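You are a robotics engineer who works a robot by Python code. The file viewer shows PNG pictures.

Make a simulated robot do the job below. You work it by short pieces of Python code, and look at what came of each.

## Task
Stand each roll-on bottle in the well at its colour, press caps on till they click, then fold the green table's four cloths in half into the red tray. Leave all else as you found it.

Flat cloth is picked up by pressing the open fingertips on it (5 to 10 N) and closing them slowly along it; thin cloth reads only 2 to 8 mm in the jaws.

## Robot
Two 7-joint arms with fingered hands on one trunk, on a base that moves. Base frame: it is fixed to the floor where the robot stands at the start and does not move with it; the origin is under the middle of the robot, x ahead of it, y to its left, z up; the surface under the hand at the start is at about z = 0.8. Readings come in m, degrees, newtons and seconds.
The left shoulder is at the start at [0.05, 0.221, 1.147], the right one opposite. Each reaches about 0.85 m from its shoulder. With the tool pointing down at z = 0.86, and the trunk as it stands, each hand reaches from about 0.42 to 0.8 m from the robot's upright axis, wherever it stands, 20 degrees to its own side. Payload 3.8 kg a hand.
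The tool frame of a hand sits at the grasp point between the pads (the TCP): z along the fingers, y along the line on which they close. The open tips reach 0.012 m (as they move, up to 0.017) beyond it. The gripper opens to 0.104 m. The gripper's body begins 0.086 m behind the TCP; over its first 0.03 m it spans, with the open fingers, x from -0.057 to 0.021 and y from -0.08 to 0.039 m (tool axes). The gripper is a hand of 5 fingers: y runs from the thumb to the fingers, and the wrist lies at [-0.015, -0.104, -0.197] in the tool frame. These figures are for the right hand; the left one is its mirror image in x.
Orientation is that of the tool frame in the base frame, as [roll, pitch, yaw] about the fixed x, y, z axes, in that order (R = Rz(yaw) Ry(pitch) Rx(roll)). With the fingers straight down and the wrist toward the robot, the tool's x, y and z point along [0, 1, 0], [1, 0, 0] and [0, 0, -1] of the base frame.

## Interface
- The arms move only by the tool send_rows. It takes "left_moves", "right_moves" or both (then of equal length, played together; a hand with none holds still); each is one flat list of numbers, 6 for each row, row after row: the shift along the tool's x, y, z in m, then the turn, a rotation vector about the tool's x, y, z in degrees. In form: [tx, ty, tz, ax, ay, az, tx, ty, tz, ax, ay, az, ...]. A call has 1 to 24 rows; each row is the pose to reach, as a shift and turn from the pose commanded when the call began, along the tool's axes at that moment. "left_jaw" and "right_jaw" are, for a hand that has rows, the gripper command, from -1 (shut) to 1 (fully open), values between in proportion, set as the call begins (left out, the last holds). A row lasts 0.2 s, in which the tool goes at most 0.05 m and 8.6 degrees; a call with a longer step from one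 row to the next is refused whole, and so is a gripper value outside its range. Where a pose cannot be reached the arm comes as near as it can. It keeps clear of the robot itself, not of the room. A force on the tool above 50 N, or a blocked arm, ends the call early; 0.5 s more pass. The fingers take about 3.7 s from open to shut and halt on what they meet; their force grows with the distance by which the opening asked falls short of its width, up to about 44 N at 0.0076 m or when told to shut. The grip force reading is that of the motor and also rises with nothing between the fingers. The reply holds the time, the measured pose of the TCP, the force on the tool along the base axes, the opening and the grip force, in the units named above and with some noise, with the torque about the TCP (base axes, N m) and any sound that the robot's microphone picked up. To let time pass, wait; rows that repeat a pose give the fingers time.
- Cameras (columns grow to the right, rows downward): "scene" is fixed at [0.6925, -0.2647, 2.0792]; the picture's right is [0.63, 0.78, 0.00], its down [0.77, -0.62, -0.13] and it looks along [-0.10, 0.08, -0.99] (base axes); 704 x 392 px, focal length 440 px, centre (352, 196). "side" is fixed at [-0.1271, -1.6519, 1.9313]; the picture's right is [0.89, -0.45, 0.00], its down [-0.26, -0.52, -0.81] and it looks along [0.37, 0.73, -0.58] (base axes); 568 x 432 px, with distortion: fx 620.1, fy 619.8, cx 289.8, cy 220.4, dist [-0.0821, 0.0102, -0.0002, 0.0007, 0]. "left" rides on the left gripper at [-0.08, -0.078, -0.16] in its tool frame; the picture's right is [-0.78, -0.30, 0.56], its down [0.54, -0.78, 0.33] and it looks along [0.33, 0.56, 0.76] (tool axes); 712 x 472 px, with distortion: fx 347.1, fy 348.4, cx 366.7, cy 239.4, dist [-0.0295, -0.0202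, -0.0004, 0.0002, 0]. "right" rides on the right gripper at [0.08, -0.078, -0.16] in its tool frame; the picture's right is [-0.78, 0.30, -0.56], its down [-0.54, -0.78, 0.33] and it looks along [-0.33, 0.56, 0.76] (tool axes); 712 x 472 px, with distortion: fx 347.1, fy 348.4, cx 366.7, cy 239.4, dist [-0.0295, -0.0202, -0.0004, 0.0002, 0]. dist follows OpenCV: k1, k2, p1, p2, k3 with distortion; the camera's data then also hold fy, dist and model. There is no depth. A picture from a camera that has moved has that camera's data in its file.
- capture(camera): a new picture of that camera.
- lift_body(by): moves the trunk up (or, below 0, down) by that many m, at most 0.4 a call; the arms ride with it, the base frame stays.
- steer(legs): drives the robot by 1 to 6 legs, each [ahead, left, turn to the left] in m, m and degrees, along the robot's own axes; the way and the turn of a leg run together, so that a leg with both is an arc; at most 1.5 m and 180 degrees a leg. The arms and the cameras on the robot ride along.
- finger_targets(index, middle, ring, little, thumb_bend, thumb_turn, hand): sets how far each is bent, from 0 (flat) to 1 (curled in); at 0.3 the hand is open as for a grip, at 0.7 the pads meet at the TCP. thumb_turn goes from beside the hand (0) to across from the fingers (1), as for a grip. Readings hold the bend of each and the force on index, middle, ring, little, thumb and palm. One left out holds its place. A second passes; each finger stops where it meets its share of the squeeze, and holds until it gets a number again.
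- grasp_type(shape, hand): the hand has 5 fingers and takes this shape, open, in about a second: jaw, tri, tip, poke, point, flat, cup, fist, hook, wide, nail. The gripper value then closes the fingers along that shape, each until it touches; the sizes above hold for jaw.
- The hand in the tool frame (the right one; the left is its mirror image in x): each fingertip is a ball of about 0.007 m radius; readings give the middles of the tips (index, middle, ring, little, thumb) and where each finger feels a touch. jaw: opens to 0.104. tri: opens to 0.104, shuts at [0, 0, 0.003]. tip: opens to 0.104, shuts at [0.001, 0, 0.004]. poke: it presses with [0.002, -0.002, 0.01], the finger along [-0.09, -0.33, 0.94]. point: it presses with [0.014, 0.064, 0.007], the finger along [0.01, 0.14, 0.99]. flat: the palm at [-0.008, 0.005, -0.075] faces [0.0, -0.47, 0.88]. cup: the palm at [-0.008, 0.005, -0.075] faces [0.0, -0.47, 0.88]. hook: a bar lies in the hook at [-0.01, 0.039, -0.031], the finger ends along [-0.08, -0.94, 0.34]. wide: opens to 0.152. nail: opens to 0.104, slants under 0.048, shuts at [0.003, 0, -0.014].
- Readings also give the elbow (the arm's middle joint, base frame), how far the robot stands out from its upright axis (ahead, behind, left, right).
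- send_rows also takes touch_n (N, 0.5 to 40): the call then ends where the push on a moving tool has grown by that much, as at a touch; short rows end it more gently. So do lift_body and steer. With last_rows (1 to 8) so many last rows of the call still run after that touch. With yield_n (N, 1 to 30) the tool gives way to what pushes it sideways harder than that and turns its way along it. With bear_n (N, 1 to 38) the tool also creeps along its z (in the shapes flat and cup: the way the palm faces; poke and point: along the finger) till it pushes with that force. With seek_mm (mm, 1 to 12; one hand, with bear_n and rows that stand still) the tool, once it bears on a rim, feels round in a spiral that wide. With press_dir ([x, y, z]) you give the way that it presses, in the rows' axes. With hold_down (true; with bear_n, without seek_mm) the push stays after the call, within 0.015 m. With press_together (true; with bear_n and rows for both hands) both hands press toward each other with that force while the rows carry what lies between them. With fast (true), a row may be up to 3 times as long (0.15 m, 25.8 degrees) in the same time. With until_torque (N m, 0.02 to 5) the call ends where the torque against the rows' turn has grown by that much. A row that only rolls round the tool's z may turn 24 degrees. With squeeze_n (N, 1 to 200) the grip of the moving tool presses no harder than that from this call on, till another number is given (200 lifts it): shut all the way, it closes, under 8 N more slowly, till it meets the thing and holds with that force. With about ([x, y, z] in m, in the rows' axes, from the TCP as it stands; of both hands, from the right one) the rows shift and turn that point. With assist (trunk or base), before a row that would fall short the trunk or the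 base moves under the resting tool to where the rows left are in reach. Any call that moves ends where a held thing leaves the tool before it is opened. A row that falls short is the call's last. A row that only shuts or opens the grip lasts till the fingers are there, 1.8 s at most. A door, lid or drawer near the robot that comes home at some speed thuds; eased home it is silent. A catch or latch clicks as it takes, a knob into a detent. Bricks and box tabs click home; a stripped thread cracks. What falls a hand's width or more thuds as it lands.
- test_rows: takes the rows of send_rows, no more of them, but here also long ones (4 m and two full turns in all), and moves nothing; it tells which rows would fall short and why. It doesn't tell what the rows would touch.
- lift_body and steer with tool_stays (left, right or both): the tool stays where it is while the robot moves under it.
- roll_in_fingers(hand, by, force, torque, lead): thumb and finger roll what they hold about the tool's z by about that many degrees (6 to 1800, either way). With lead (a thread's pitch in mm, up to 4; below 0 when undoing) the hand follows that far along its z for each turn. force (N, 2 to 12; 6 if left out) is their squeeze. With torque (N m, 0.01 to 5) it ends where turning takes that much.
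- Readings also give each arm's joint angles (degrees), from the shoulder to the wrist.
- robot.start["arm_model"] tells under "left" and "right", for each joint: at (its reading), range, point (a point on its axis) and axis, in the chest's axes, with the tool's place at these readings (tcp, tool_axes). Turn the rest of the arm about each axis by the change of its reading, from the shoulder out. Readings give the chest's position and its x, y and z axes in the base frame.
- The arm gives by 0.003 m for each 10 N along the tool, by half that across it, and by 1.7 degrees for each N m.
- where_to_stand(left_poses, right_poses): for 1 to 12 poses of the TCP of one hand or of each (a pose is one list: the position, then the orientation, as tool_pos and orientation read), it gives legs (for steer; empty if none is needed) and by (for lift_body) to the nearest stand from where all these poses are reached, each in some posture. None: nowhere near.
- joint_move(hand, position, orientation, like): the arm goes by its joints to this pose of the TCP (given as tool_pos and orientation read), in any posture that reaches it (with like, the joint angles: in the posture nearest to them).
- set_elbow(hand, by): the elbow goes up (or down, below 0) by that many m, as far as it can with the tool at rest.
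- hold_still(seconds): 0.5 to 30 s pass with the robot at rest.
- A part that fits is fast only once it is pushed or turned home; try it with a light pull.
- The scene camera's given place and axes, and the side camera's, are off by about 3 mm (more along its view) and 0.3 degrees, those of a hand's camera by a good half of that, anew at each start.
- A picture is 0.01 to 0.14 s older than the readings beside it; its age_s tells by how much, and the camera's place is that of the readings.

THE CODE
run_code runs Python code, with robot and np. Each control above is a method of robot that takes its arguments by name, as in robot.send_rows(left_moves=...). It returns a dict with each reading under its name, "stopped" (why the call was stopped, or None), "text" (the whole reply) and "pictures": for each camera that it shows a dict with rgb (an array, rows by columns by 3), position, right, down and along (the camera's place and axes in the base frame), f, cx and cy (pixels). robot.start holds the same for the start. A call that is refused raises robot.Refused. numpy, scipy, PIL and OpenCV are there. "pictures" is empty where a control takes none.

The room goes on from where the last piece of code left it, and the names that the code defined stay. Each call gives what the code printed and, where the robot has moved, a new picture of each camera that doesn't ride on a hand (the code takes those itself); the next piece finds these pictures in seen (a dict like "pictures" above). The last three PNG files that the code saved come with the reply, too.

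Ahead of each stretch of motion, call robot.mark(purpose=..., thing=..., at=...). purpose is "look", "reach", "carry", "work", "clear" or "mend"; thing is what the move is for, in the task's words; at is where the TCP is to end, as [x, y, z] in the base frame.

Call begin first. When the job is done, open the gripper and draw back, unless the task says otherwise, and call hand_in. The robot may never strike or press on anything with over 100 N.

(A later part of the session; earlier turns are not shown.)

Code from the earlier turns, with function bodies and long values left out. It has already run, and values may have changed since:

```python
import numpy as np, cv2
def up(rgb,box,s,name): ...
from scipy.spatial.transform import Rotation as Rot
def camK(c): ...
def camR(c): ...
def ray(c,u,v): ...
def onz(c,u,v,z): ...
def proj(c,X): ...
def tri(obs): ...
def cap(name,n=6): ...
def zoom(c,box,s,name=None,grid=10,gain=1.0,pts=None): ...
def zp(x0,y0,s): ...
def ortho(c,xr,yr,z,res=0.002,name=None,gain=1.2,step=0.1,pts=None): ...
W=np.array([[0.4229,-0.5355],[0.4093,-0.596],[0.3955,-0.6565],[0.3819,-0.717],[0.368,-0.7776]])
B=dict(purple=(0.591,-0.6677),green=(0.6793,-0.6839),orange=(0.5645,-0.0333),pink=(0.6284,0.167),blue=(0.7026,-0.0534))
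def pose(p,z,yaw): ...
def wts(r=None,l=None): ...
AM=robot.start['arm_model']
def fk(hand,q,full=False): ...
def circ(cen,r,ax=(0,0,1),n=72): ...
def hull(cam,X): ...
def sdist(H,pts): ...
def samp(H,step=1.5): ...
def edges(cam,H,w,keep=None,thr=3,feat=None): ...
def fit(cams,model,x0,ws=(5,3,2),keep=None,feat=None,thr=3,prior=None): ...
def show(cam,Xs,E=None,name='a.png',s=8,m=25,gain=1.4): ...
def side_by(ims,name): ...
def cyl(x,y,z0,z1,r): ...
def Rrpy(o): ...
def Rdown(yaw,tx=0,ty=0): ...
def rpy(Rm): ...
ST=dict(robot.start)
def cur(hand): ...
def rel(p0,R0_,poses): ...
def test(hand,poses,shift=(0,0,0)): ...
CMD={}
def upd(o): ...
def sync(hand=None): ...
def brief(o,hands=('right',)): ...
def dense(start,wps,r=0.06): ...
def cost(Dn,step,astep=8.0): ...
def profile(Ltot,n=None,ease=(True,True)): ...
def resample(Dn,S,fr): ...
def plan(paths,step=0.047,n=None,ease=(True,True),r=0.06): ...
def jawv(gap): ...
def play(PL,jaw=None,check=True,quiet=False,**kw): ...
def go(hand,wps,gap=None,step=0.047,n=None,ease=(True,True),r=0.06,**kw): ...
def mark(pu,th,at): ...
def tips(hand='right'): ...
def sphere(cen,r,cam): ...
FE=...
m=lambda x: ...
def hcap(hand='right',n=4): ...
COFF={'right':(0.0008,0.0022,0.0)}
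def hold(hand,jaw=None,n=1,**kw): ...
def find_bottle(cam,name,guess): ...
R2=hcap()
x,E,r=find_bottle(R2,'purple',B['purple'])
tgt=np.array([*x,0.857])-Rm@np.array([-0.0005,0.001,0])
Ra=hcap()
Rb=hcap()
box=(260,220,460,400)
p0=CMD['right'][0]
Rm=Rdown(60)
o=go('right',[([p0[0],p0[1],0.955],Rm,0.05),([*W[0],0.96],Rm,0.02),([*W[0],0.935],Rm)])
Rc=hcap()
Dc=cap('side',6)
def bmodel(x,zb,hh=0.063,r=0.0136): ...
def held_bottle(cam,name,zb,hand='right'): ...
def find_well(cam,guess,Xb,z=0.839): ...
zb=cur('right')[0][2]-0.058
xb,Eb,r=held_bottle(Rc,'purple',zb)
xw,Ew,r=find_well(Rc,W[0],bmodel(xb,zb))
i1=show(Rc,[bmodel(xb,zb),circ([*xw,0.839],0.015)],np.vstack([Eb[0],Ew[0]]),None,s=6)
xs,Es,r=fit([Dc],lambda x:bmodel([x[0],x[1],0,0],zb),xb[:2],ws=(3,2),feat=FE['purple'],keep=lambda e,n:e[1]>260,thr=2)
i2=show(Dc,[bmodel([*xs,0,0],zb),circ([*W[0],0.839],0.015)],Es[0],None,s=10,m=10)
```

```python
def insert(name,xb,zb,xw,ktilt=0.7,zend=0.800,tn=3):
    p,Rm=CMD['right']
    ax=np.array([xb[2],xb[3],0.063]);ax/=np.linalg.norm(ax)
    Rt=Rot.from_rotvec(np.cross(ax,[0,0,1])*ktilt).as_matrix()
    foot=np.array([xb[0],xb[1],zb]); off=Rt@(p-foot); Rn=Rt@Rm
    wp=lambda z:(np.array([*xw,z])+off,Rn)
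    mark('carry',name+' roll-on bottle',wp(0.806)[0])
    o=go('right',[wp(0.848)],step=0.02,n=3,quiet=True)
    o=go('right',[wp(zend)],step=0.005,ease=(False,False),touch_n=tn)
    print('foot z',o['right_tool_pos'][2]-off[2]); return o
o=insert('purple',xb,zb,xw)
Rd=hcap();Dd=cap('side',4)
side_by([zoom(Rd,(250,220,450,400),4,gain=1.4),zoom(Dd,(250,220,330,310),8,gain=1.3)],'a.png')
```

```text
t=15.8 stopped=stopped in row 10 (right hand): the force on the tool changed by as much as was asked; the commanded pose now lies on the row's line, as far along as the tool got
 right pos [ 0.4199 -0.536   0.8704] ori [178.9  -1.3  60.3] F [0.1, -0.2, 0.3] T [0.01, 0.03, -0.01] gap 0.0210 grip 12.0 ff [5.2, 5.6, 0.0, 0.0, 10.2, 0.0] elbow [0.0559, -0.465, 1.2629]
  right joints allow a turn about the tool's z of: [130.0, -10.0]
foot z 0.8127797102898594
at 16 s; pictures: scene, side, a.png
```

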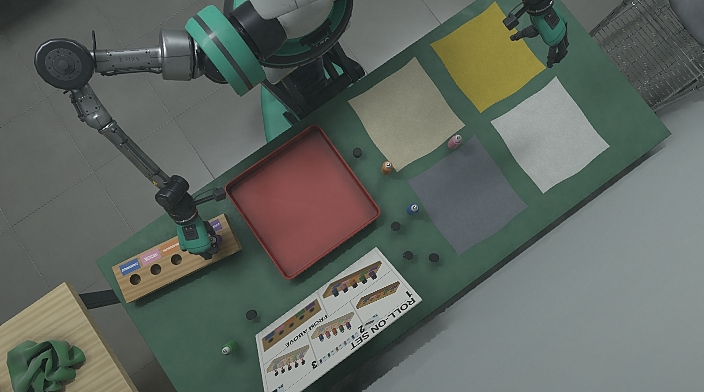

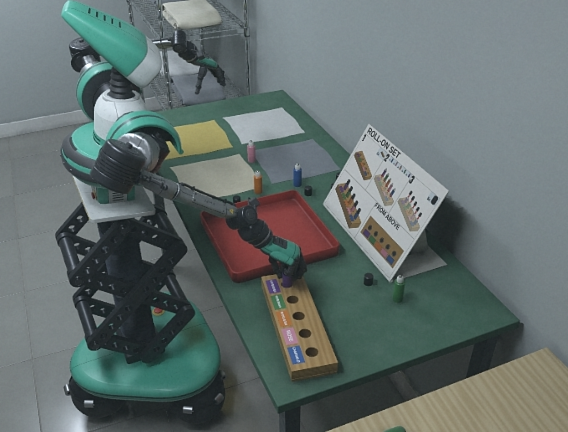

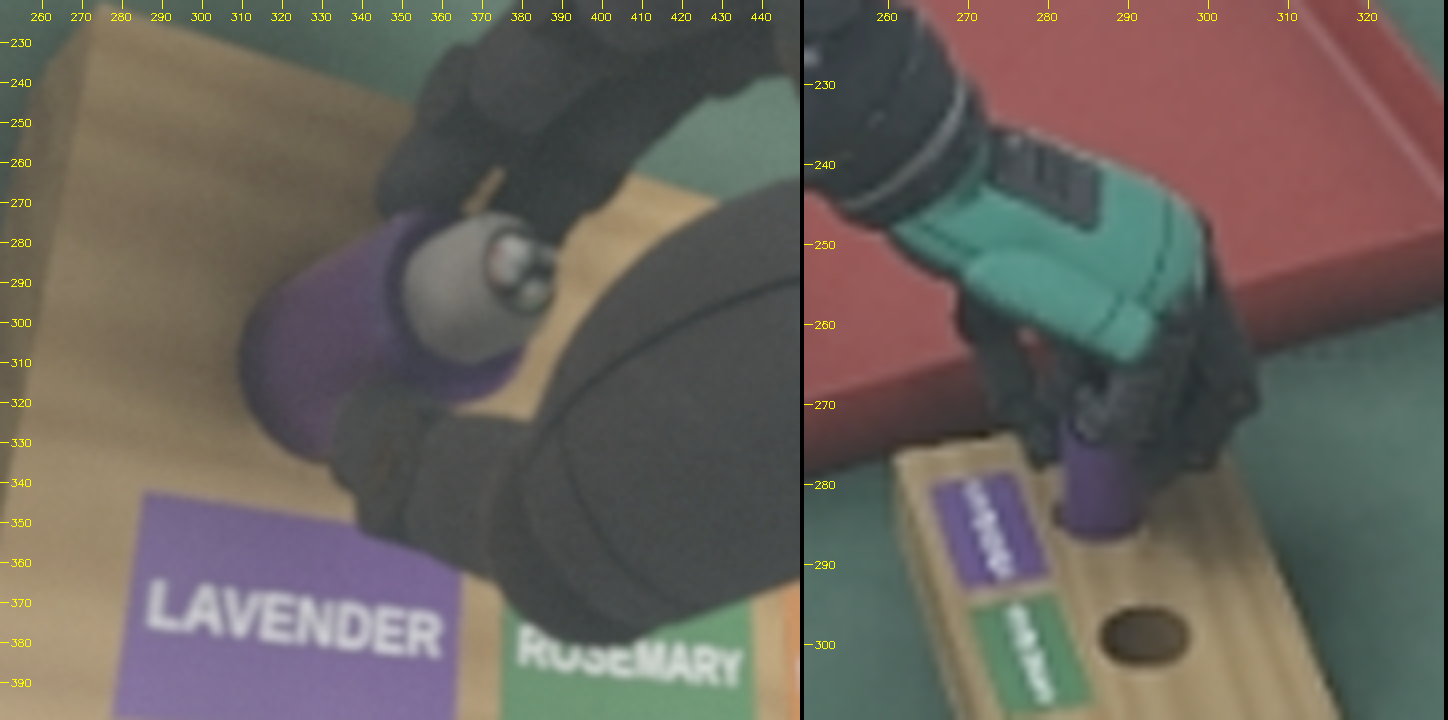

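```python
def release_and(hand,wps,gap,**kw):
    PL=plan({hand:wps},**kw); PL[hand]=[CMD[hand]]+PL[hand]
    return play(PL,{hand:jawv(gap)})
def up_(dz,r=0.03,hand='right'):
    p,Rm=CMD[hand]; return (p+[0,0,dz],Rm,r)
g=np.array([0.675,-0.684])
mark('reach','green roll-on bottle',[*g,0.925])
o=release_and('right',[up_(0.085),([*g,0.95],Rdown(58),0.03),([*g,0.92],Rdown(58))],0.052)
Re=hcap();x,E,r=find_bottle(Re,'green',g);print(x,r,o['right_tool_pos'],CMD['right'][0])
show(Re,[cyl(*x,.8,.863,.0136)],E[0],'a.png',s=5,m=50)
```

```text
t=20.1 stopped=None
 right pos [ 0.6745 -0.6852  0.9185] ori [180.    0.   57.7] F [0.1, 0.0, 0.1] T [-0.01, 0.01, 0.0] gap 0.0520 grip 0.1 ff [0.0, 0.0, 0.0, 0.0, 0.1, 0.0] elbow [0.2949, -0.4781, 1.0781]
  right joints allow a turn about the tool's z of: [60.0, -30.0]
[ 0.6767 -0.6864] 0.24988020968817087 [0.6745, -0.6852, 0.9185] [ 0.675 -0.684  0.92 ]
at 20 s; pictures: scene, side, a.png
```

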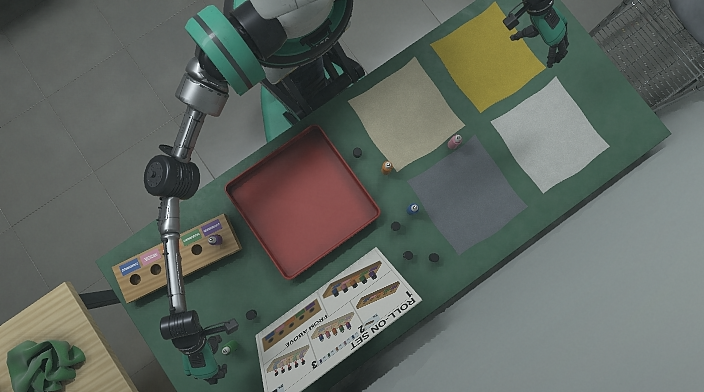

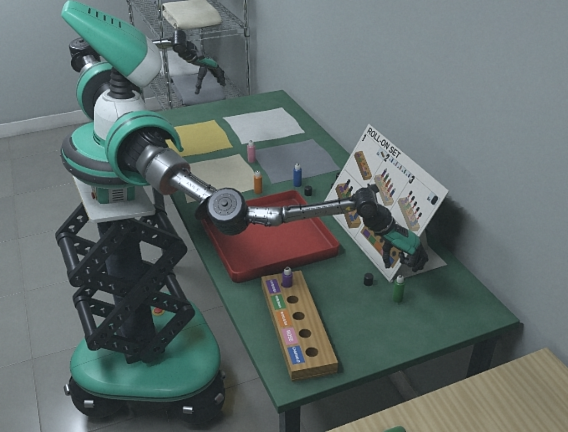

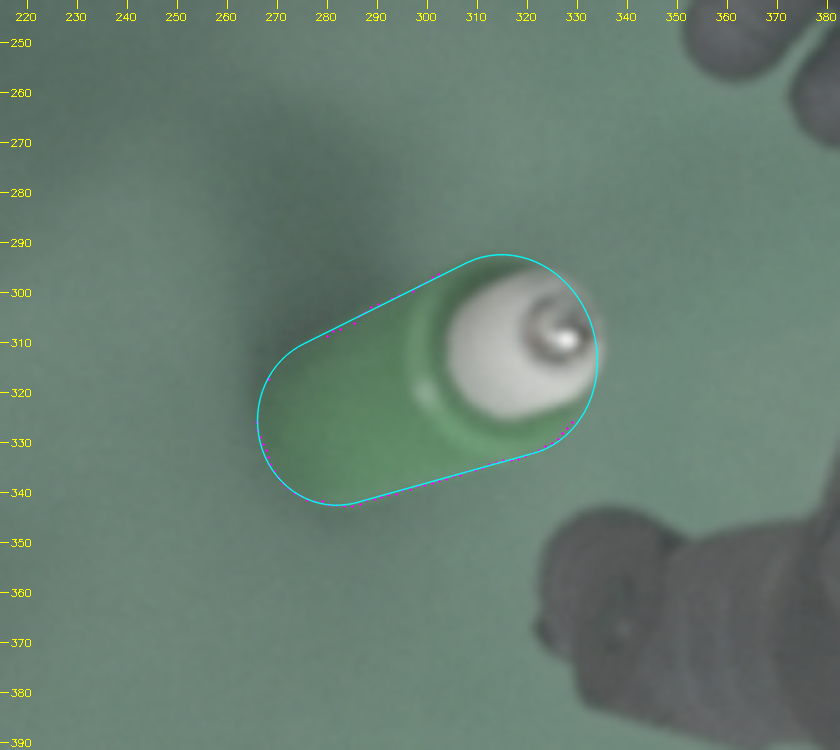

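```python
def grasp(name,x,z,sq=12,yo=0.002):
    Rm=CMD['right'][1]; err=CMD['right'][0]-cur('right')[0]
    tgt=np.array([*x,z])-Rm@np.array([-0.0005,yo,0])+err
    mark('reach',name,tgt)
    PL=plan({'right':[([*tgt[:2],max(tgt[2]+0.03,CMD['right'][0][2]-0.025)],Rm),(tgt,Rm)]},step=0.03,r=0.01)
    o=play(PL,quiet=True)
    if o['stopped']: brief(o); return o
    global Ra,Rb
    Ra=hcap()
    o=hold('right',-1,squeeze_n=sq)
    Rb=hcap(); return o
def look_well(name,i,zg):
    global Rc
    Rc=hcap(); zb=cur('right')[0][2]-(zg-0.8)
    xb,Eb,r=held_bottle(Rc,name,zb);print('bottle',xb,r)
    xw,Ew,r=find_well(Rc,W[i]+[-0.0028,-0.0004],bmodel(xb,zb));print('well',xw,xw-W[i],r,len(Ew[0]))
    show(Rc,[bmodel(xb,zb),circ([*xw,0.839],0.015)],np.vstack([Eb[0],Ew[0]]),'b.png',s=6)
    return xb,zb,xw
o=grasp('green roll-on bottle',x,0.858); zg=o['right_tool_pos'][2]
side_by([zoom(Ra,box,4,gain=1.4),zoom(Rb,box,4,gain=1.4)],'a.png')
assert 0.017<o['right_finger_gap']<0.027
w=W[1]+[-0.0028,0];Rm=Rdown(64)
mark('carry','green roll-on bottle',[*w,0.87])
o=go('right',[up_(0.10,0.05),([*w,0.965],Rm,0.02),([*w,0.935],Rm)])
xb,zb,xw=look_well('green',1,zg)
```

```text
t=23.5 stopped=None
 right pos [ 0.6742 -0.6844  0.8583] ori [180.    0.   57.7] F [0.2, 0.1, 0.0] T [-0.02, 0.03, -0.02] gap 0.0203 grip 12.3 ff [6.2, 4.9, 0.1, 0.0, 11.3, 0.0] elbow [0.296, -0.4711, 1.0581]
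  right joints allow a turn about the tool's z of: [60.0, -20.0]
t=25.9 stopped=None
 right pos [ 0.4055 -0.596   0.9343] ori [-179.7   -0.1   63.5] F [0.1, 0.0, -0.7] T [-0.01, 0.0, 0.0] gap 0.0200 grip 12.0 ff [6.1, 4.8, 0.0, 0.0, 11.3, 0.0] elbow [0.0412, -0.4431, 1.2879]
  right joints allow a turn about the tool's z of: [0.0, -140.0]
bottle [ 0.4042 -0.5976  0.0004  0.0048] 0.1582615791272394
well [ 0.4059 -0.596 ] [-0.0034  0.    ] 0.11488884458324673 54
at 26 s; pictures: scene, side, a.png, b.png
```

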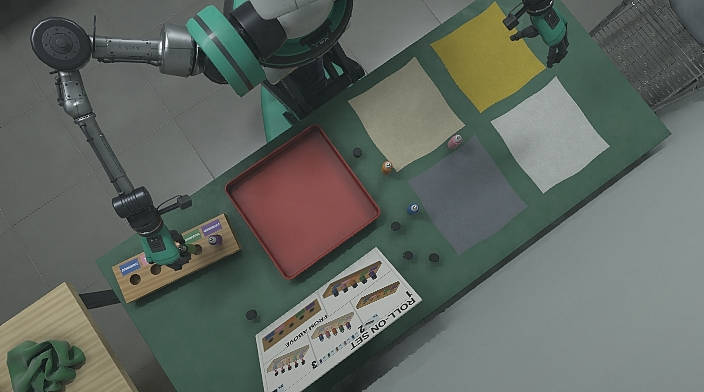

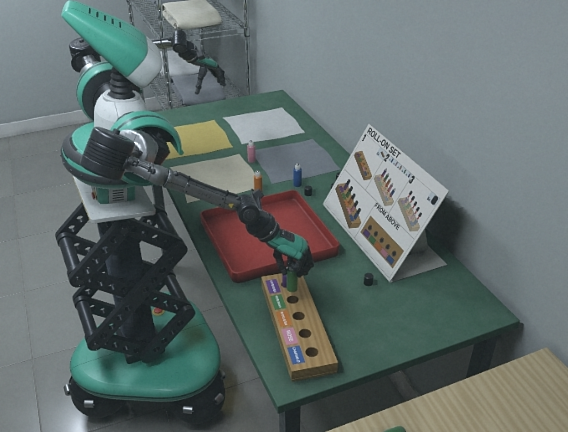

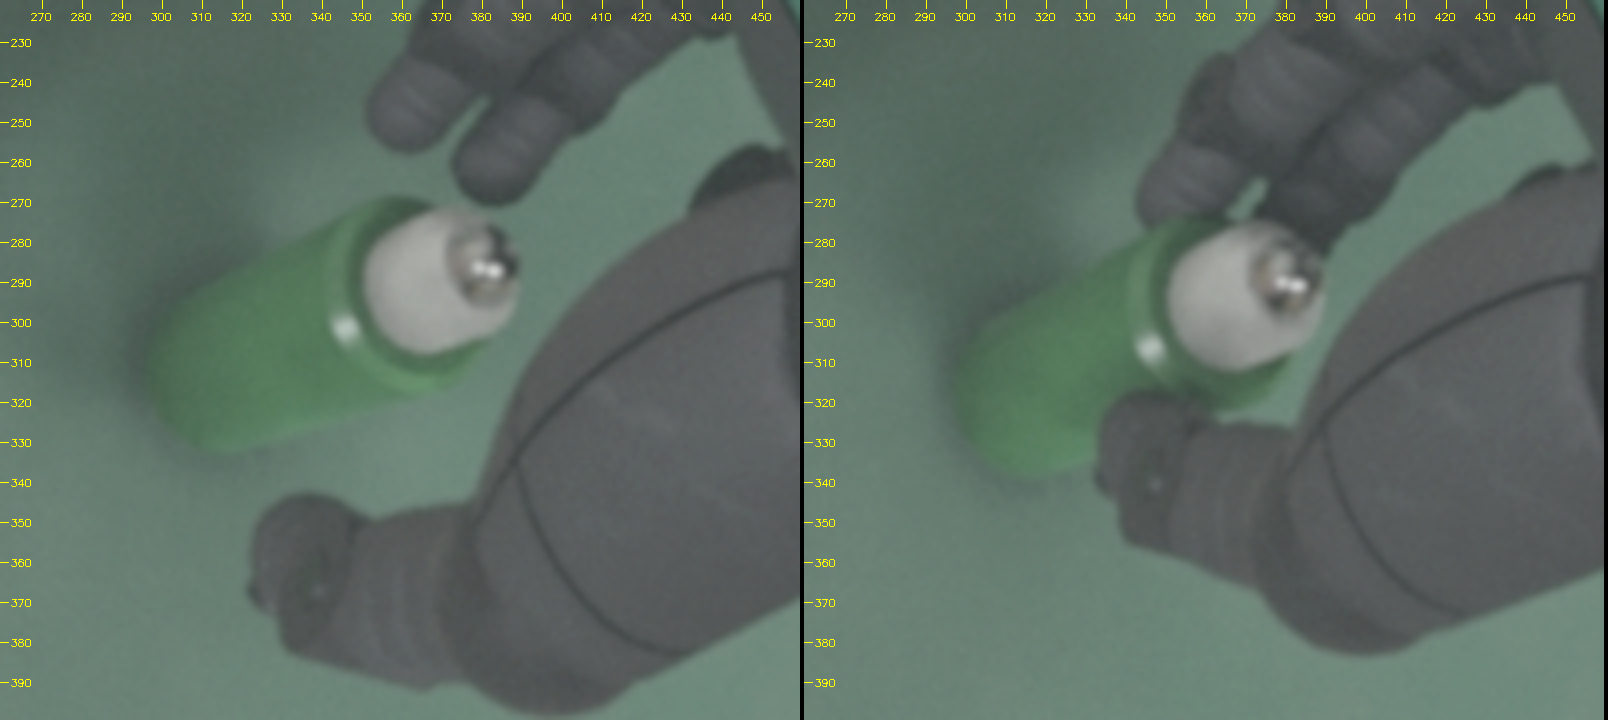

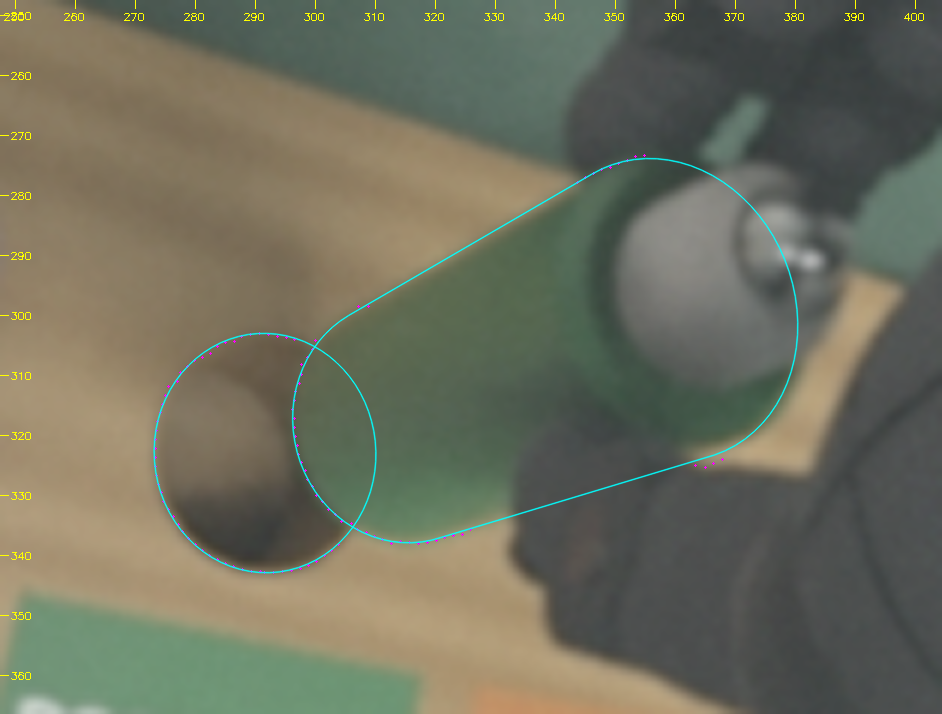

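```python
xb[2:]=0
o=insert('green',xb,zb,xw,zend=0.806)
Rd=hcap();Dd=cap('side',4)
side_by([zoom(Rd,(250,220,450,400),4,gain=1.4),zoom(Dd,(250,220,330,330),6,gain=1.3)],'a.png')
```

```text
t=29.3 stopped=stopped in row 9 (right hand): the force on the tool changed by as much as was asked; the commanded pose now lies on the row's line, as far along as the tool got
 right pos [ 0.4075 -0.5941  0.8703] ori [-179.7    0.    63.5] F [0.1, 0.0, -0.4] T [-0.05, 0.0, -0.03] gap 0.0200 grip 11.8 ff [6.6, 5.1, 0.1, 0.0, 11.7, 0.0] elbow [0.0731, -0.465, 1.278]
  right joints allow a turn about the tool's z of: [0.0, 0.0]
foot z 0.8113
at 29 s; pictures: scene, side, a.png
```

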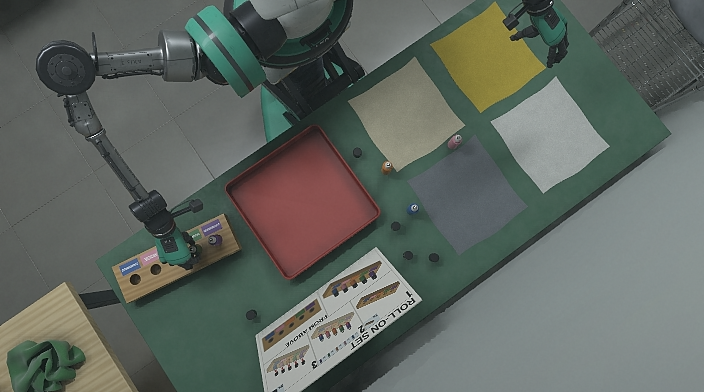

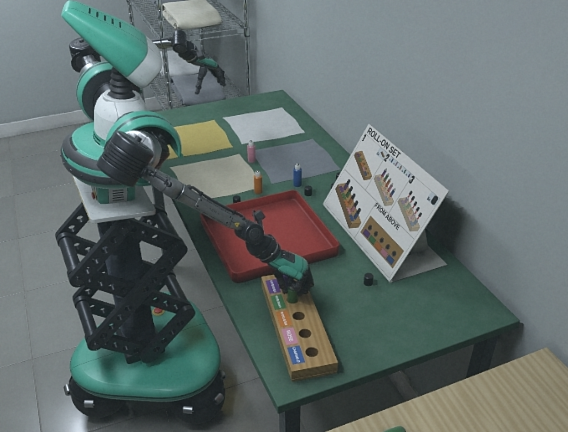

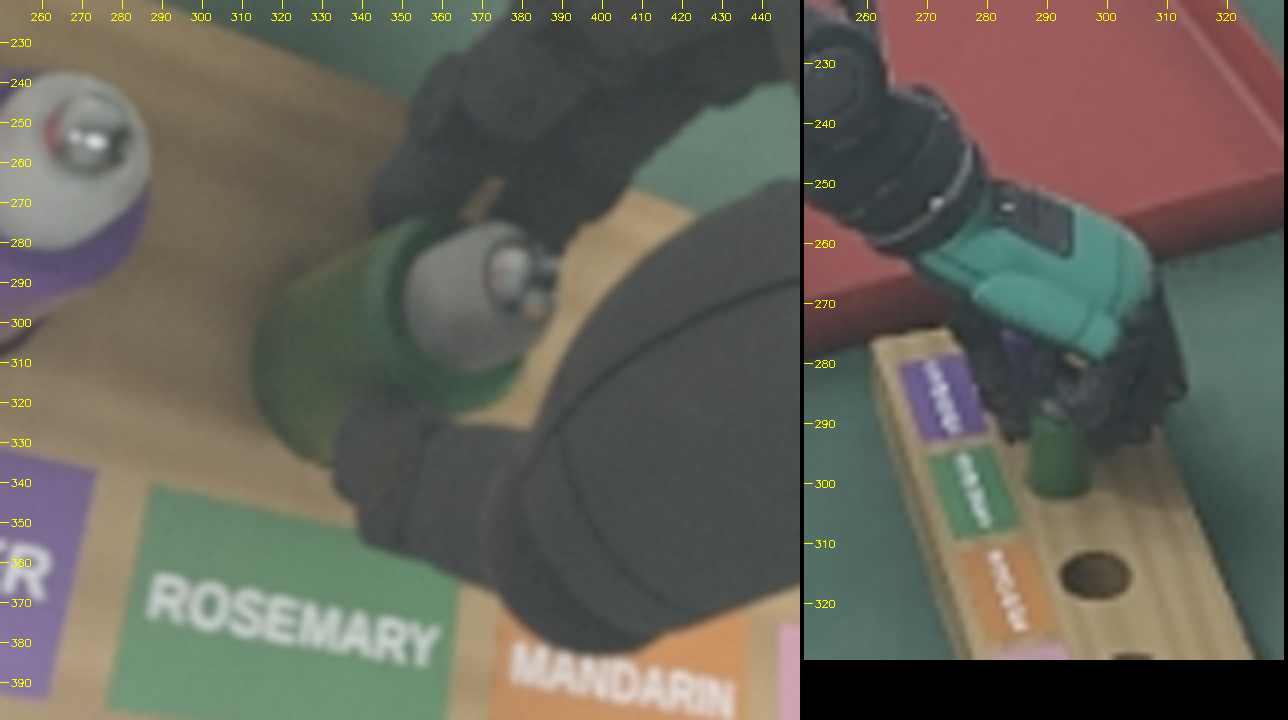

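```python
g=np.array([0.563,-0.035])
mark('reach','orange roll-on bottle',[*g,0.92])
o=release_and('right',[up_(0.09),([0.58,-0.36,0.97],Rdown(78),0.15),([*g,0.955],Rdown(90),0.03),([*g,0.92],Rdown(90))],0.052)
Re=hcap();x,E,r=find_bottle(Re,'orange',g);print(x,r,o['right_tool_pos'],CMD['right'][0],o['right_joint angles'])
show(Re,[cyl(*x,.8,.863,.0136)],E[0],'a.png',s=5,m=50)
zoom(Re,(0,0,712,472),2,'b.png',grid=50,gain=1.3)
```

```text
t=34.8 stopped=None
 right pos [ 0.5603 -0.0335  0.9213] ori [179.7   0.   90.3] F [-0.1, 0.1, 0.2] T [0.01, 0.02, 0.01] gap 0.0512 grip 0.1 ff [0.0, 0.1, 0.0, 0.0, 0.0, 0.0] elbow [0.4171, -0.358, 1.2262]
  right joints allow a turn about the tool's z of: [0.0, -120.0]
[ 0.5633 -0.0337] 0.23106578730555313 [0.5603, -0.0335, 0.9213] [ 0.563 -0.035  0.92 ] [-61.5, 146.9, 66.0, 126.4, 57.5, -73.2, 101.0]
at 35 s; pictures: scene, side, a.png, b.png
```

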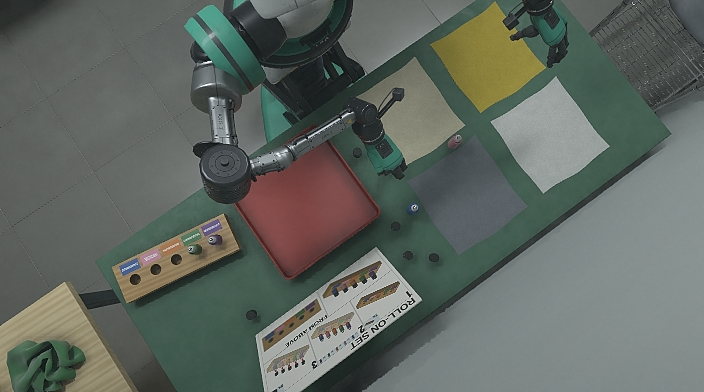

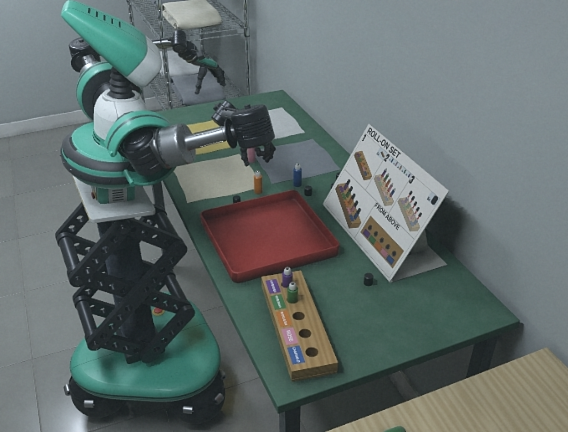

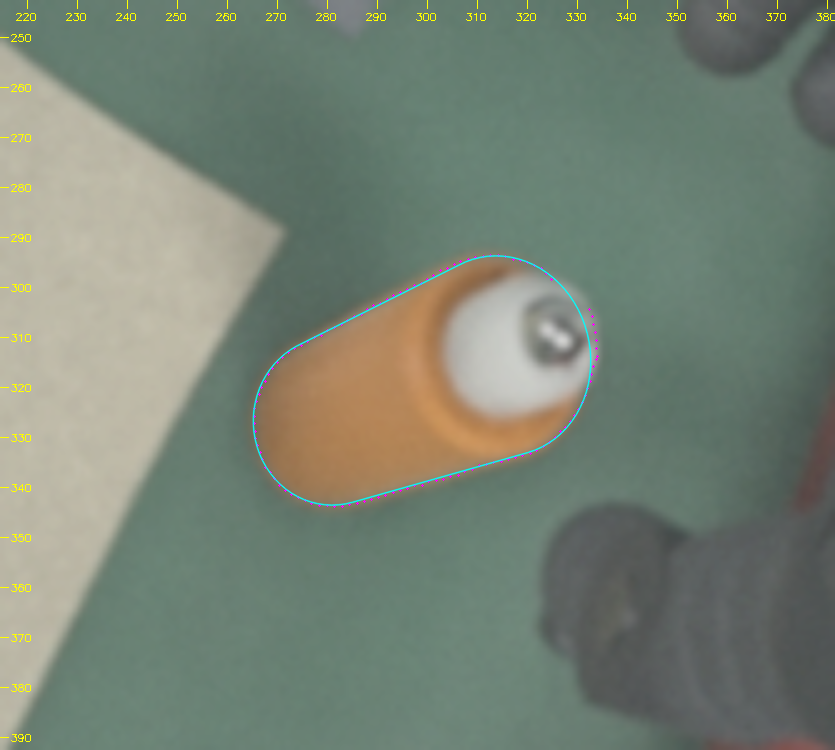

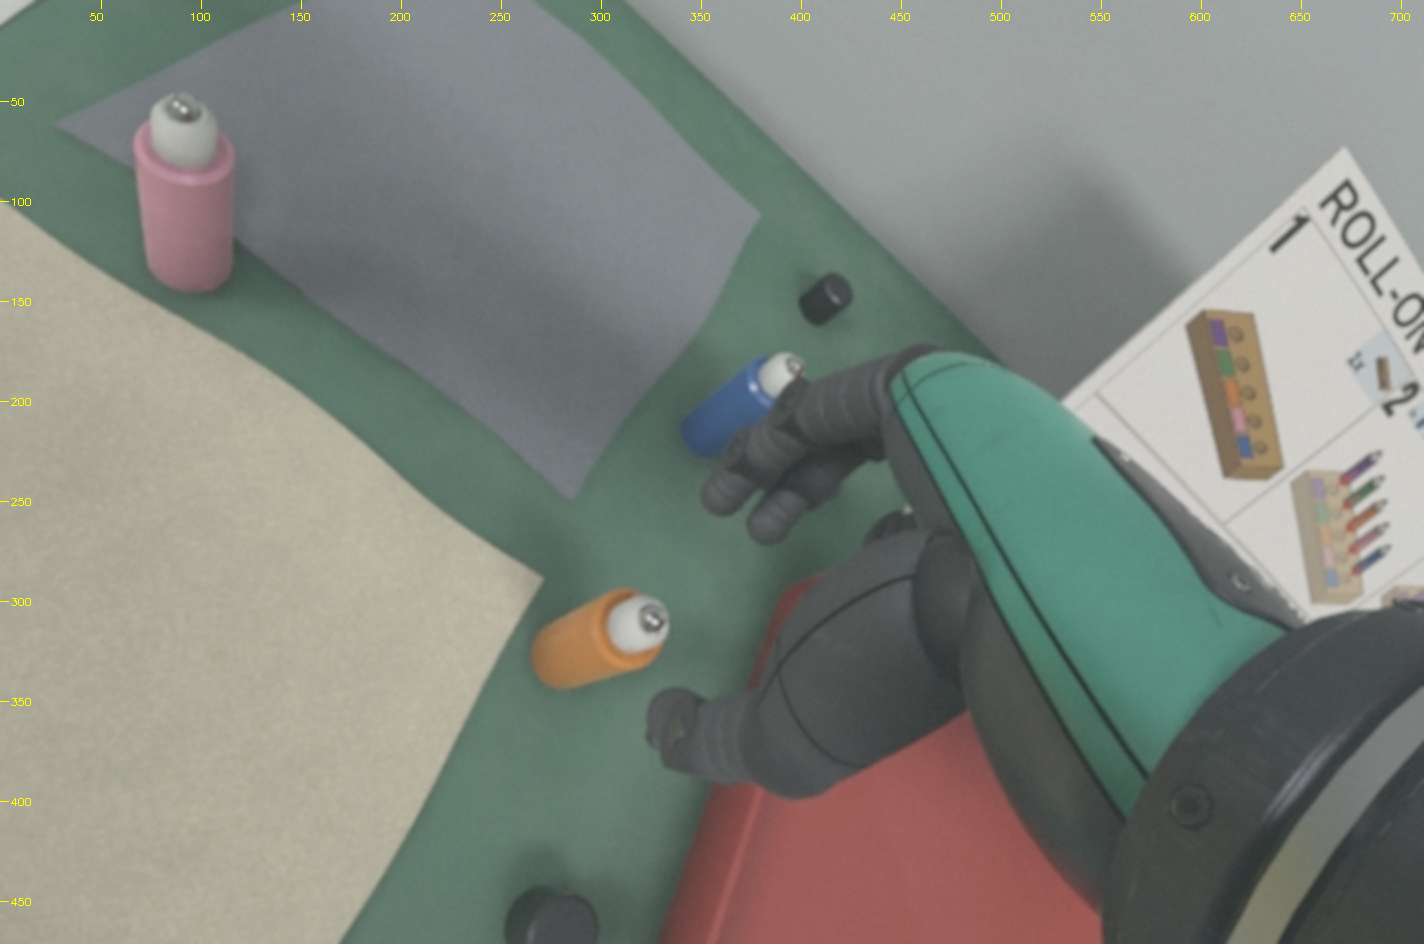

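```python
def testc(hand,poses):
    return robot.test_rows(**{hand+'_moves':rel(*CMD[hand],[(np.array(w[0]),w[1]) for w in poses])})['text'].split('\n')[0]
g=x.copy()
seq=[([*g,0.858],Rdown(90)),([*g,0.96],Rdown(90)),([0.58,-0.36,0.97],Rdown(78)),([*W[2],0.965],Rdown(66)),([*W[2],0.87],Rdown(66)),([*W[2],0.96],Rdown(66))]
print(testc('right',seq))
for via in ([0.58,-0.36,0.97],[0.64,-0.42,0.96],[0.66,-0.5,0.95]):
  for yw in (105,120):
    print(via,yw,testc('right',seq+[(via,Rdown(80)),([0.64,-0.1,0.96],Rdown(100)),([*B['pink'],0.955],Rdown(yw)),([*B['pink'],0.858],Rdown(yw))]))
```

```text
right hand would fall short: row 1 (row 1: joint 1, 2 at its end (1 is at the shoulder); short by 0.032 m and 0.0 degrees; another posture of the arm reaches the last pose; with assist the robot looks for a place from which the rows are in reach)
[0.58, -0.36, 0.97] 105 right hand would fall short: row 1, 9, 10 (row 1: joint 1, 2 at its end (1 is at the shoulder); short by 0.032 m and 0.0 degrees; another posture of the arm reaches the last pose; with assist the robot looks for a place from which the rows are in reach)
[0.58, -0.36, 0.97] 120 right hand would fall short: row 1, 9, 10 (row 1: joint 1, 2 at its end (1 is at the shoulder); short by 0.032 m and 0.0 degrees; another posture of the arm reaches the last pose; with assist the robot looks for a place from which the rows are in reach)
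[0.64, -0.42, 0.96] 105 right hand would fall short: row 1, 9, 10 (row 1: joint 1, 2 at its end (1 is at the shoulder); short by 0.032 m and 0.0 degrees; another posture of the arm reaches the last pose; with assist the robot looks for a place from which the rows are in reach)
[0.64, -0.42, 0.96] 120 right hand would fall short: row 1, 9, 10 (row 1: joint 1, 2 at its end (1 is at the shoulder); short by 0.032 m and 0.0 degrees; another posture of the arm reaches the last pose; with assist the robot looks for a place from which the rows are in reach)
[0.66, -0.5, 0.95] 105 right hand would fall short: row 1, 9, 10 (row 1: joint 1, 2 at its end (1 is at the shoulder); short by 0.032 m and 0.0 degrees; another posture of the arm reaches the last pose; with assist the robot looks for a place from which the rows are in reach)
[0.66, -0.5, 0.95] 120 right hand would fall short: row 1, 9, 10 (row 1: joint 1, 2 at its end (1 is at the shoulder); short by 0.032 m and 0.0 degrees; another posture of the arm reaches the last pose; with assist the robot looks for a place from which the rows are in reach)
at 35 s; pictures: scene, side
```

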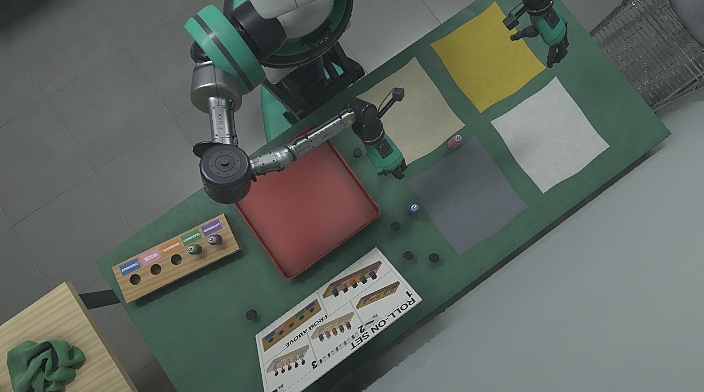

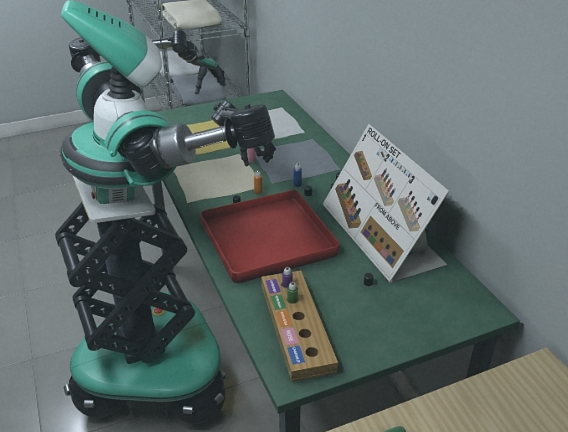

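```python
def chest(): return np.array(ST['chest position']),np.array(ST['chest axes']).T
def fkb(hand,q,ch=None):
    cp,ca=chest() if ch is None else ch
    p,Rm,pts=fk(hand,q,True); return cp+ca@p,ca@Rm,cp+pts@ca.T
def _fast(hand):
    m=AM[hand]; return np.array(m['point']),np.array(m['axis'])/np.linalg.norm(m['axis'],axis=1)[:,None],np.array(m['at']),np.array(m['tcp']),np.array(m['tool_axes']).T
FM={h_:_fast(h_) for h_ in('left','right')}
def fkj(hand,q):
    Pn,An,at,tcp,Rt=FM[hand]; Rr=np.eye(3);t=np.zeros(3);pts=np.zeros((7,3));axs=np.zeros((7,3))
    for i in range(7):
        pts[i]=Rr@Pn[i]+t; axs[i]=Rr@An[i]
        Ri=cv2.Rodrigues(An[i]*np.radians(q[i]-at[i]))[0]
        t=t+Rr@(Pn[i]-Ri@Pn[i]); Rr=Rr@Ri
    p=Rr@tcp+t; J=np.vstack([np.cross(axs,p-pts).T,axs.T])
    return p,Rr@Rt,J,pts
def ik(hand,p,Rm,q0,ch=None,it=60):
    cp,ca=chest() if ch is None else ch
    pc=ca.T@(np.array(p)-cp);Rc_=ca.T@Rm; q=np.array(q0,float); lim=np.array(AM[hand]['range'])
    for k in range(it):
        pp,RR,J,pts=fkj(hand,q); e=np.r_[pc-pp,0.2*Rot.from_matrix(Rc_@RR.T).as_rotvec()]
        if np.linalg.norm(e)<3e-4: return q,cp+ca@pts[3]
        J=J*np.r_[1,1,1,.2,.2,.2][:,None]
        dq=np.degrees(J.T@np.linalg.solve(J@J.T+1e-4*np.eye(6),e)); dq*=min(1,25/np.abs(dq).max())
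        q=np.clip(q+dq,lim[:,0],lim[:,1])
    return None,None
def postures(hand,p,Rm,n=60,ch=None):
    lim=np.array(AM[hand]['range']);rng=np.random.default_rng(0);out=[]
    for k in range(n):
        q,e=ik(hand,p,Rm,rng.uniform(lim[:,0]*.7,lim[:,1]*.8),ch)
        if q is not None and all(np.abs(q-o_[0]).max()>18 for o_ in out): out.append((q,e))
    return sorted(out,key=lambda t:(t[0][1]>90,t[1][2]))
for nm,p,yw in [('orange',[*g,0.858],90),('pink',[*B['pink'],0.858],115),('W2',[*W[2],0.87],66),('W2',[*W[2],0.96],66),('W0',[*W[0],0.9],66)]:
    print(nm,p)
    for q,e in postures('right',p,Rdown(yw)): 
        if abs(q[2])<125: print('   ',q.round(0),e.round(2))
for yw in (100,110,120,130): print(yw,testc('right',[([*g,0.9],Rdown(yw)),([*g,0.858],Rdown(yw))]))
```

```text
orange [np.float64(0.5632609146473913), np.float64(-0.03374921557659706), 0.858]
    [  16.   -2.  -32.  123.  164.   99. -155.] [ 0.24 -0.2   0.86]
    [  5. -23. -24. 123. -32. -89.   5.] [ 0.18 -0.1   0.88]
    [  34.   20.  -46.  123.    5. -101.   50.] [ 0.31 -0.3   0.9 ]
    [ 58.  34. -68. 123.  24. -95.  73.] [ 0.37 -0.36  0.99]
    [  58.   34.  -69.  123. -156.   95. -106.] [ 0.38 -0.36  0.99]
    [ 88.  37. -97. 123.  39. -83.  92.] [ 0.42 -0.37  1.1 ]
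pink [0.6284, 0.167, 0.858]
    [ 36. -23. -36.  83. -11. -82.  14.] [ 0.31 -0.09  0.93]
    [  55.   -5.  -58.   83. -164.   81. -142.] [ 0.39 -0.17  0.96]
    [ 62.  -1. -66.  83.  24. -79.  45.] [ 0.41 -0.19  0.99]
    [  72.    2.  -77.   83. -147.   75. -127.] [ 0.44 -0.2   1.02]
    [ 81.   3. -87.  83.  41. -70.  60.] [ 0.45 -0.21  1.06]
    [ 100.    1. -108.   83.   58.  -56.   73.] [ 0.46 -0.2   1.15]
    [ 102.    0. -109.   83. -121.   55. -107.] [ 0.46 -0.19  1.16]
W2 [np.float64(0.3955), np.float64(-0.6565), 0.87]
    [   8.   25.   70.  103. -146.   96.  148.] [ 0.18 -0.37  0.9 ]
    [  27.   20.   75.  103. -164.  104.  132.] [ 0.27 -0.35  0.9 ]
    [  32.   19.   77.  103.   12. -104.  -51.] [ 0.28 -0.34  0.9 ]
    [ -5.  30.  67. 103.  45. -89. -24.] [ 0.13 -0.39  0.91]
    [ 59.  15.  87. 103. 164. 104. 105.] [ 0.38 -0.32  0.97]
    [ 75.  15.  94. 103. -32. -98. -89.] [ 0.42 -0.33  1.04]
    [ 77.  15.  95. 103. 147.  97.  90.] [ 0.42 -0.33  1.05]
    [-61.  48.  70. 103.  77. -53.  -3.] [ 0.01 -0.46  1.08]
    [ 101.   19.  104.  103.  -52.  -83. -105.] [ 0.44 -0.34  1.15]
    [116.  23. 109. 103. 117.  72.  67.] [ 0.42 -0.36  1.22]
    [ 167.   42.  114.  103.  -97.  -31. -122.] [ 0.25 -0.43  1.33]
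    [170.  42. 114. 103.  81.  29.  58.] [ 0.24 -0.44  1.33]
    [ 164.  146. -114.  103.   53.  -82.  -17.] [ 0.09 -0.41  0.93]
    [  99.  128. -103.  103.   87.  -41.   -0.] [ 0.01 -0.47  1.14]
    [ 55. 126. -86. 103. 117. -18. -10.] [ 0.06 -0.48  1.25]
    [ 34. 127. -77. 103. -16.  10. 133.] [ 0.11 -0.47  1.29]
    [ 25. 129. -75. 103.  15.  10. 105.] [ 0.13 -0.47  1.3 ]
    [  25.  129.  -74.  103. -164.  -10.  -75.] [ 0.13 -0.47  1.3 ]
    [ 20. 130. -73. 103.  34.  12.  89.] [ 0.15 -0.46  1.31]
    [ 12. 131. -70. 103.  54.  15.  73.] [ 0.17 -0.46  1.32]
    [-11. 138. -66. 103.  82.  30.  58.] [ 0.25 -0.44  1.33]
W2 [np.float64(0.3955), np.float64(-0.6565), 0.96]
    [   8.   37.   70.  105. -140.  106.  157.] [ 0.18 -0.42  0.93]
    [  32.   29.   71.  105. -164.  115.  138.] [ 0.28 -0.39  0.93]
    [ -6.  41.  71. 105.  51. -98. -16.] [ 0.13 -0.43  0.95]
    [-26.  45.  74. 105.  63. -87.  -8.] [ 0.07 -0.45  0.99]
    [  69.   20.   79.  105.  -27. -112.  -76.] [ 0.41 -0.35  1.03]
    [ 82.  18.  83. 105. 140. 106.  94.] [ 0.43 -0.34  1.08]
    [-65.  50.  86. 105.  83. -64.  -1.] [ 0.01 -0.46  1.1 ]
    [114.  17.  94. 105. 114.  84.  78.] [ 0.43 -0.33  1.22]
    [ 116.   17.   95.  105.  -67.  -82. -103.] [ 0.43 -0.34  1.23]
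    [ 163.   26.  108.  105. -102.  -43. -107.] [ 0.29 -0.38  1.37]
    [170.  29. 109. 105.  70.  37.  76.] [ 0.25 -0.38  1.38]
    [ 156.  135. -106.  105.   62.  -88.   -9.] [ 0.08 -0.45  0.99]
    [116. 130. -95. 105.  82. -65.  -1.] [ 0.02 -0.46  1.09]
    [ 93. 129. -87. 105.  93. -52.  -1.] [ 0.01 -0.46  1.16]
    [ 60. 133. -76. 105. -64.  33. 172.] [ 0.03 -0.45  1.26]
    [ 45. 136. -73. 105. 136. -25. -21.] [ 0.06 -0.44  1.31]
    [ 33. 139. -71. 105. -18.  20. 140.] [ 0.1  -0.43  1.33]
    [ 22. 142. -70. 105.  11.  20. 117.] [ 0.13 -0.42  1.36]
    [  20.  142.  -70.  105. -164.  -20.  -67.] [ 0.14 -0.42  1.36]
    [  5. 147. -70. 105.  49.  26.  88.] [ 0.19 -0.4   1.38]
W0 [np.float64(0.4229), np.float64(-0.5355), 0.9]
    [  21.    6.   64.  128. -164.  110.  148.] [ 0.25 -0.28  0.87]
    [   2.   17.   59.  128.   33. -102.  -14.] [ 0.16 -0.33  0.87]
    [  -6.   21.   59.  128. -141.   97.  172.] [ 0.12 -0.35  0.89]
    [  44.   -3.   72.  128.   -7. -112.  -57.] [ 0.35 -0.23  0.92]
    [ -30.   34.   61.  128. -127.   81. -172.] [ 0.04 -0.4   0.96]
    [  64.   -8.   82.  128.  -25. -107.  -75.] [ 0.42 -0.21  0.99]
    [-41.  38.  63. 128.  57. -74.  13.] [ 0.02 -0.42  1.  ]
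    [ 73.  -8.  86. 128. 149. 103.  98.] [ 0.44 -0.21  1.02]
    [-66.  46.  73. 128.  65. -58.  23.] [-0.   -0.45  1.09]
    [ 96.  -7.  98. 128. 134.  90.  81.] [ 0.46 -0.21  1.13]
    [ 110.   -5.  105.  128.  -54.  -80. -107.] [ 0.46 -0.23  1.2 ]
    [120.  -2. 110. 128. 122.  72.  68.] [ 0.45 -0.24  1.25]
    [ 152.   14.  120.  128.  -69.  -43. -129.] [ 0.34 -0.32  1.36]
    [ 96. 131. -98. 128.  68. -47.  29.] [-0.   -0.46  1.15]
    [ 56. 132. -78. 128.  72. -25.  42.] [ 0.04 -0.46  1.27]
    [ 27. 139. -66. 128.  49.  -7.  78.] [ 0.12 -0.43  1.34]
    [ 22. 141. -64. 128.  20.  -5. 110.] [ 0.13 -0.43  1.35]
    [  21.  141.  -64.  128. -164.    5.  -66.] [ 0.13 -0.42  1.36]
    [ 19. 142. -63. 128.  -6.  -4. 137.] [ 0.14 -0.42  1.36]
    [ 17. 143. -62. 128. 155.   5. -22.] [ 0.15 -0.42  1.36]
    [ 15. 144. -62. 128. -39.  -6. 172.] [ 0.16 -0.41  1.37]
100 every row is in reach
110 every row is in reach
120 every row is in reach
130 every row is in reach
at 35 s; pictures: scene, side
```

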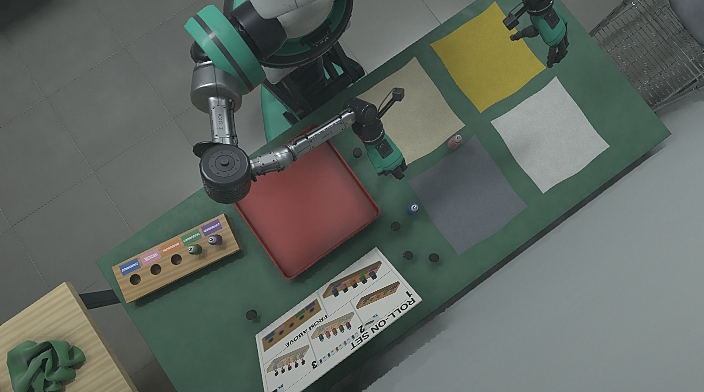

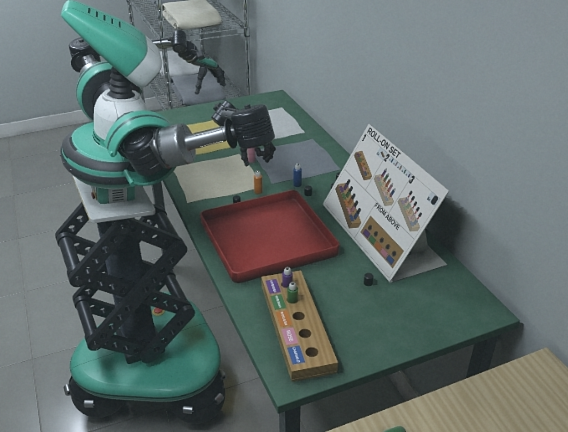

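```python
def grasp(name,x,z,sq=12,yo=0.0007,Rm=None,xo=-0.0005,zmid=None):
    Rm=CMD['right'][1] if Rm is None else Rm; err=CMD['right'][0]-cur('right')[0]
    tgt=np.array([*x,z])-Rm@np.array([xo,yo,0])+err
    mark('reach',name,tgt)
    PL=plan({'right':[([*tgt[:2],max(tgt[2]+0.03,CMD['right'][0][2]-0.025) if zmid is None else zmid],Rm),(tgt,Rm)]},step=0.03,r=0.01)
    o=play(PL,quiet=True)
    if o['stopped']: brief(o); return o
    global Ra,Rb
    Ra=hcap()
    o=hold('right',-1,squeeze_n=sq)
    Rb=hcap(); return o
CMD['right']=(CMD['right'][0],CMD['right'][1])
print(CMD['right'][0]-cur('right')[0])
o=grasp('orange roll-on bottle',x-np.array([0.0012,-0.0007]),0.858,Rm=Rdown(105)); zg=o['right_tool_pos'][2]
side_by([zoom(Ra,box,4,gain=1.4),zoom(Rb,box,4,gain=1.4)],'a.png')
assert 0.017<o['right_finger_gap']<0.027
w=W[2]+[-0.003,0];Rm=Rdown(70)
mark('carry','orange roll-on bottle',[*w,0.87])
o=go('right',[up_(0.11,0.06),([0.60,-0.40,0.98],Rdown(85),0.2),([*w,0.975],Rm,0.025),([*w,0.935],Rm)]);print(o['right_joint angles'])
xb,zb,xw=look_well('orange',2,zg)
```

```text
[ 0.0027 -0.0015 -0.0013]
t=38.2 stopped=None
 right pos [ 0.5614 -0.0335  0.8574] ori [179.9   0.1 105.3] F [0.0, 0.0, -0.1] T [-0.01, -0.02, 0.0] gap 0.0177 grip 11.9 ff [6.7, 5.4, 0.1, 0.0, 11.6, 0.1] elbow [0.4198, -0.3642, 1.207]
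  right joints allow a turn about the tool's z of: [0.0, -40.0]
t=42.5 stopped=None
 right pos [ 0.3923 -0.6569  0.9339] ori [179.9  -0.1  70.2] F [0.0, 0.0, -0.6] T [0.0, 0.0, 0.0] gap 0.0170 grip 11.9 ff [7.9, 5.4, 0.1, 0.1, 11.7, 0.1] elbow [0.0409, -0.4509, 1.0181]
  right joints allow a turn about the tool's z of: [120.0, -150.0]
[-39.3, 45.9, 75.1, 103.5, 72.3, -76.1, -11.3]
bottle [ 0.3891 -0.6589  0.0021 -0.0009] 0.1862980818572762
well [ 0.3968 -0.6536] [0.0013 0.0029] 0.11183258792384254 58
at 43 s; pictures: scene, side, a.png, b.png
```

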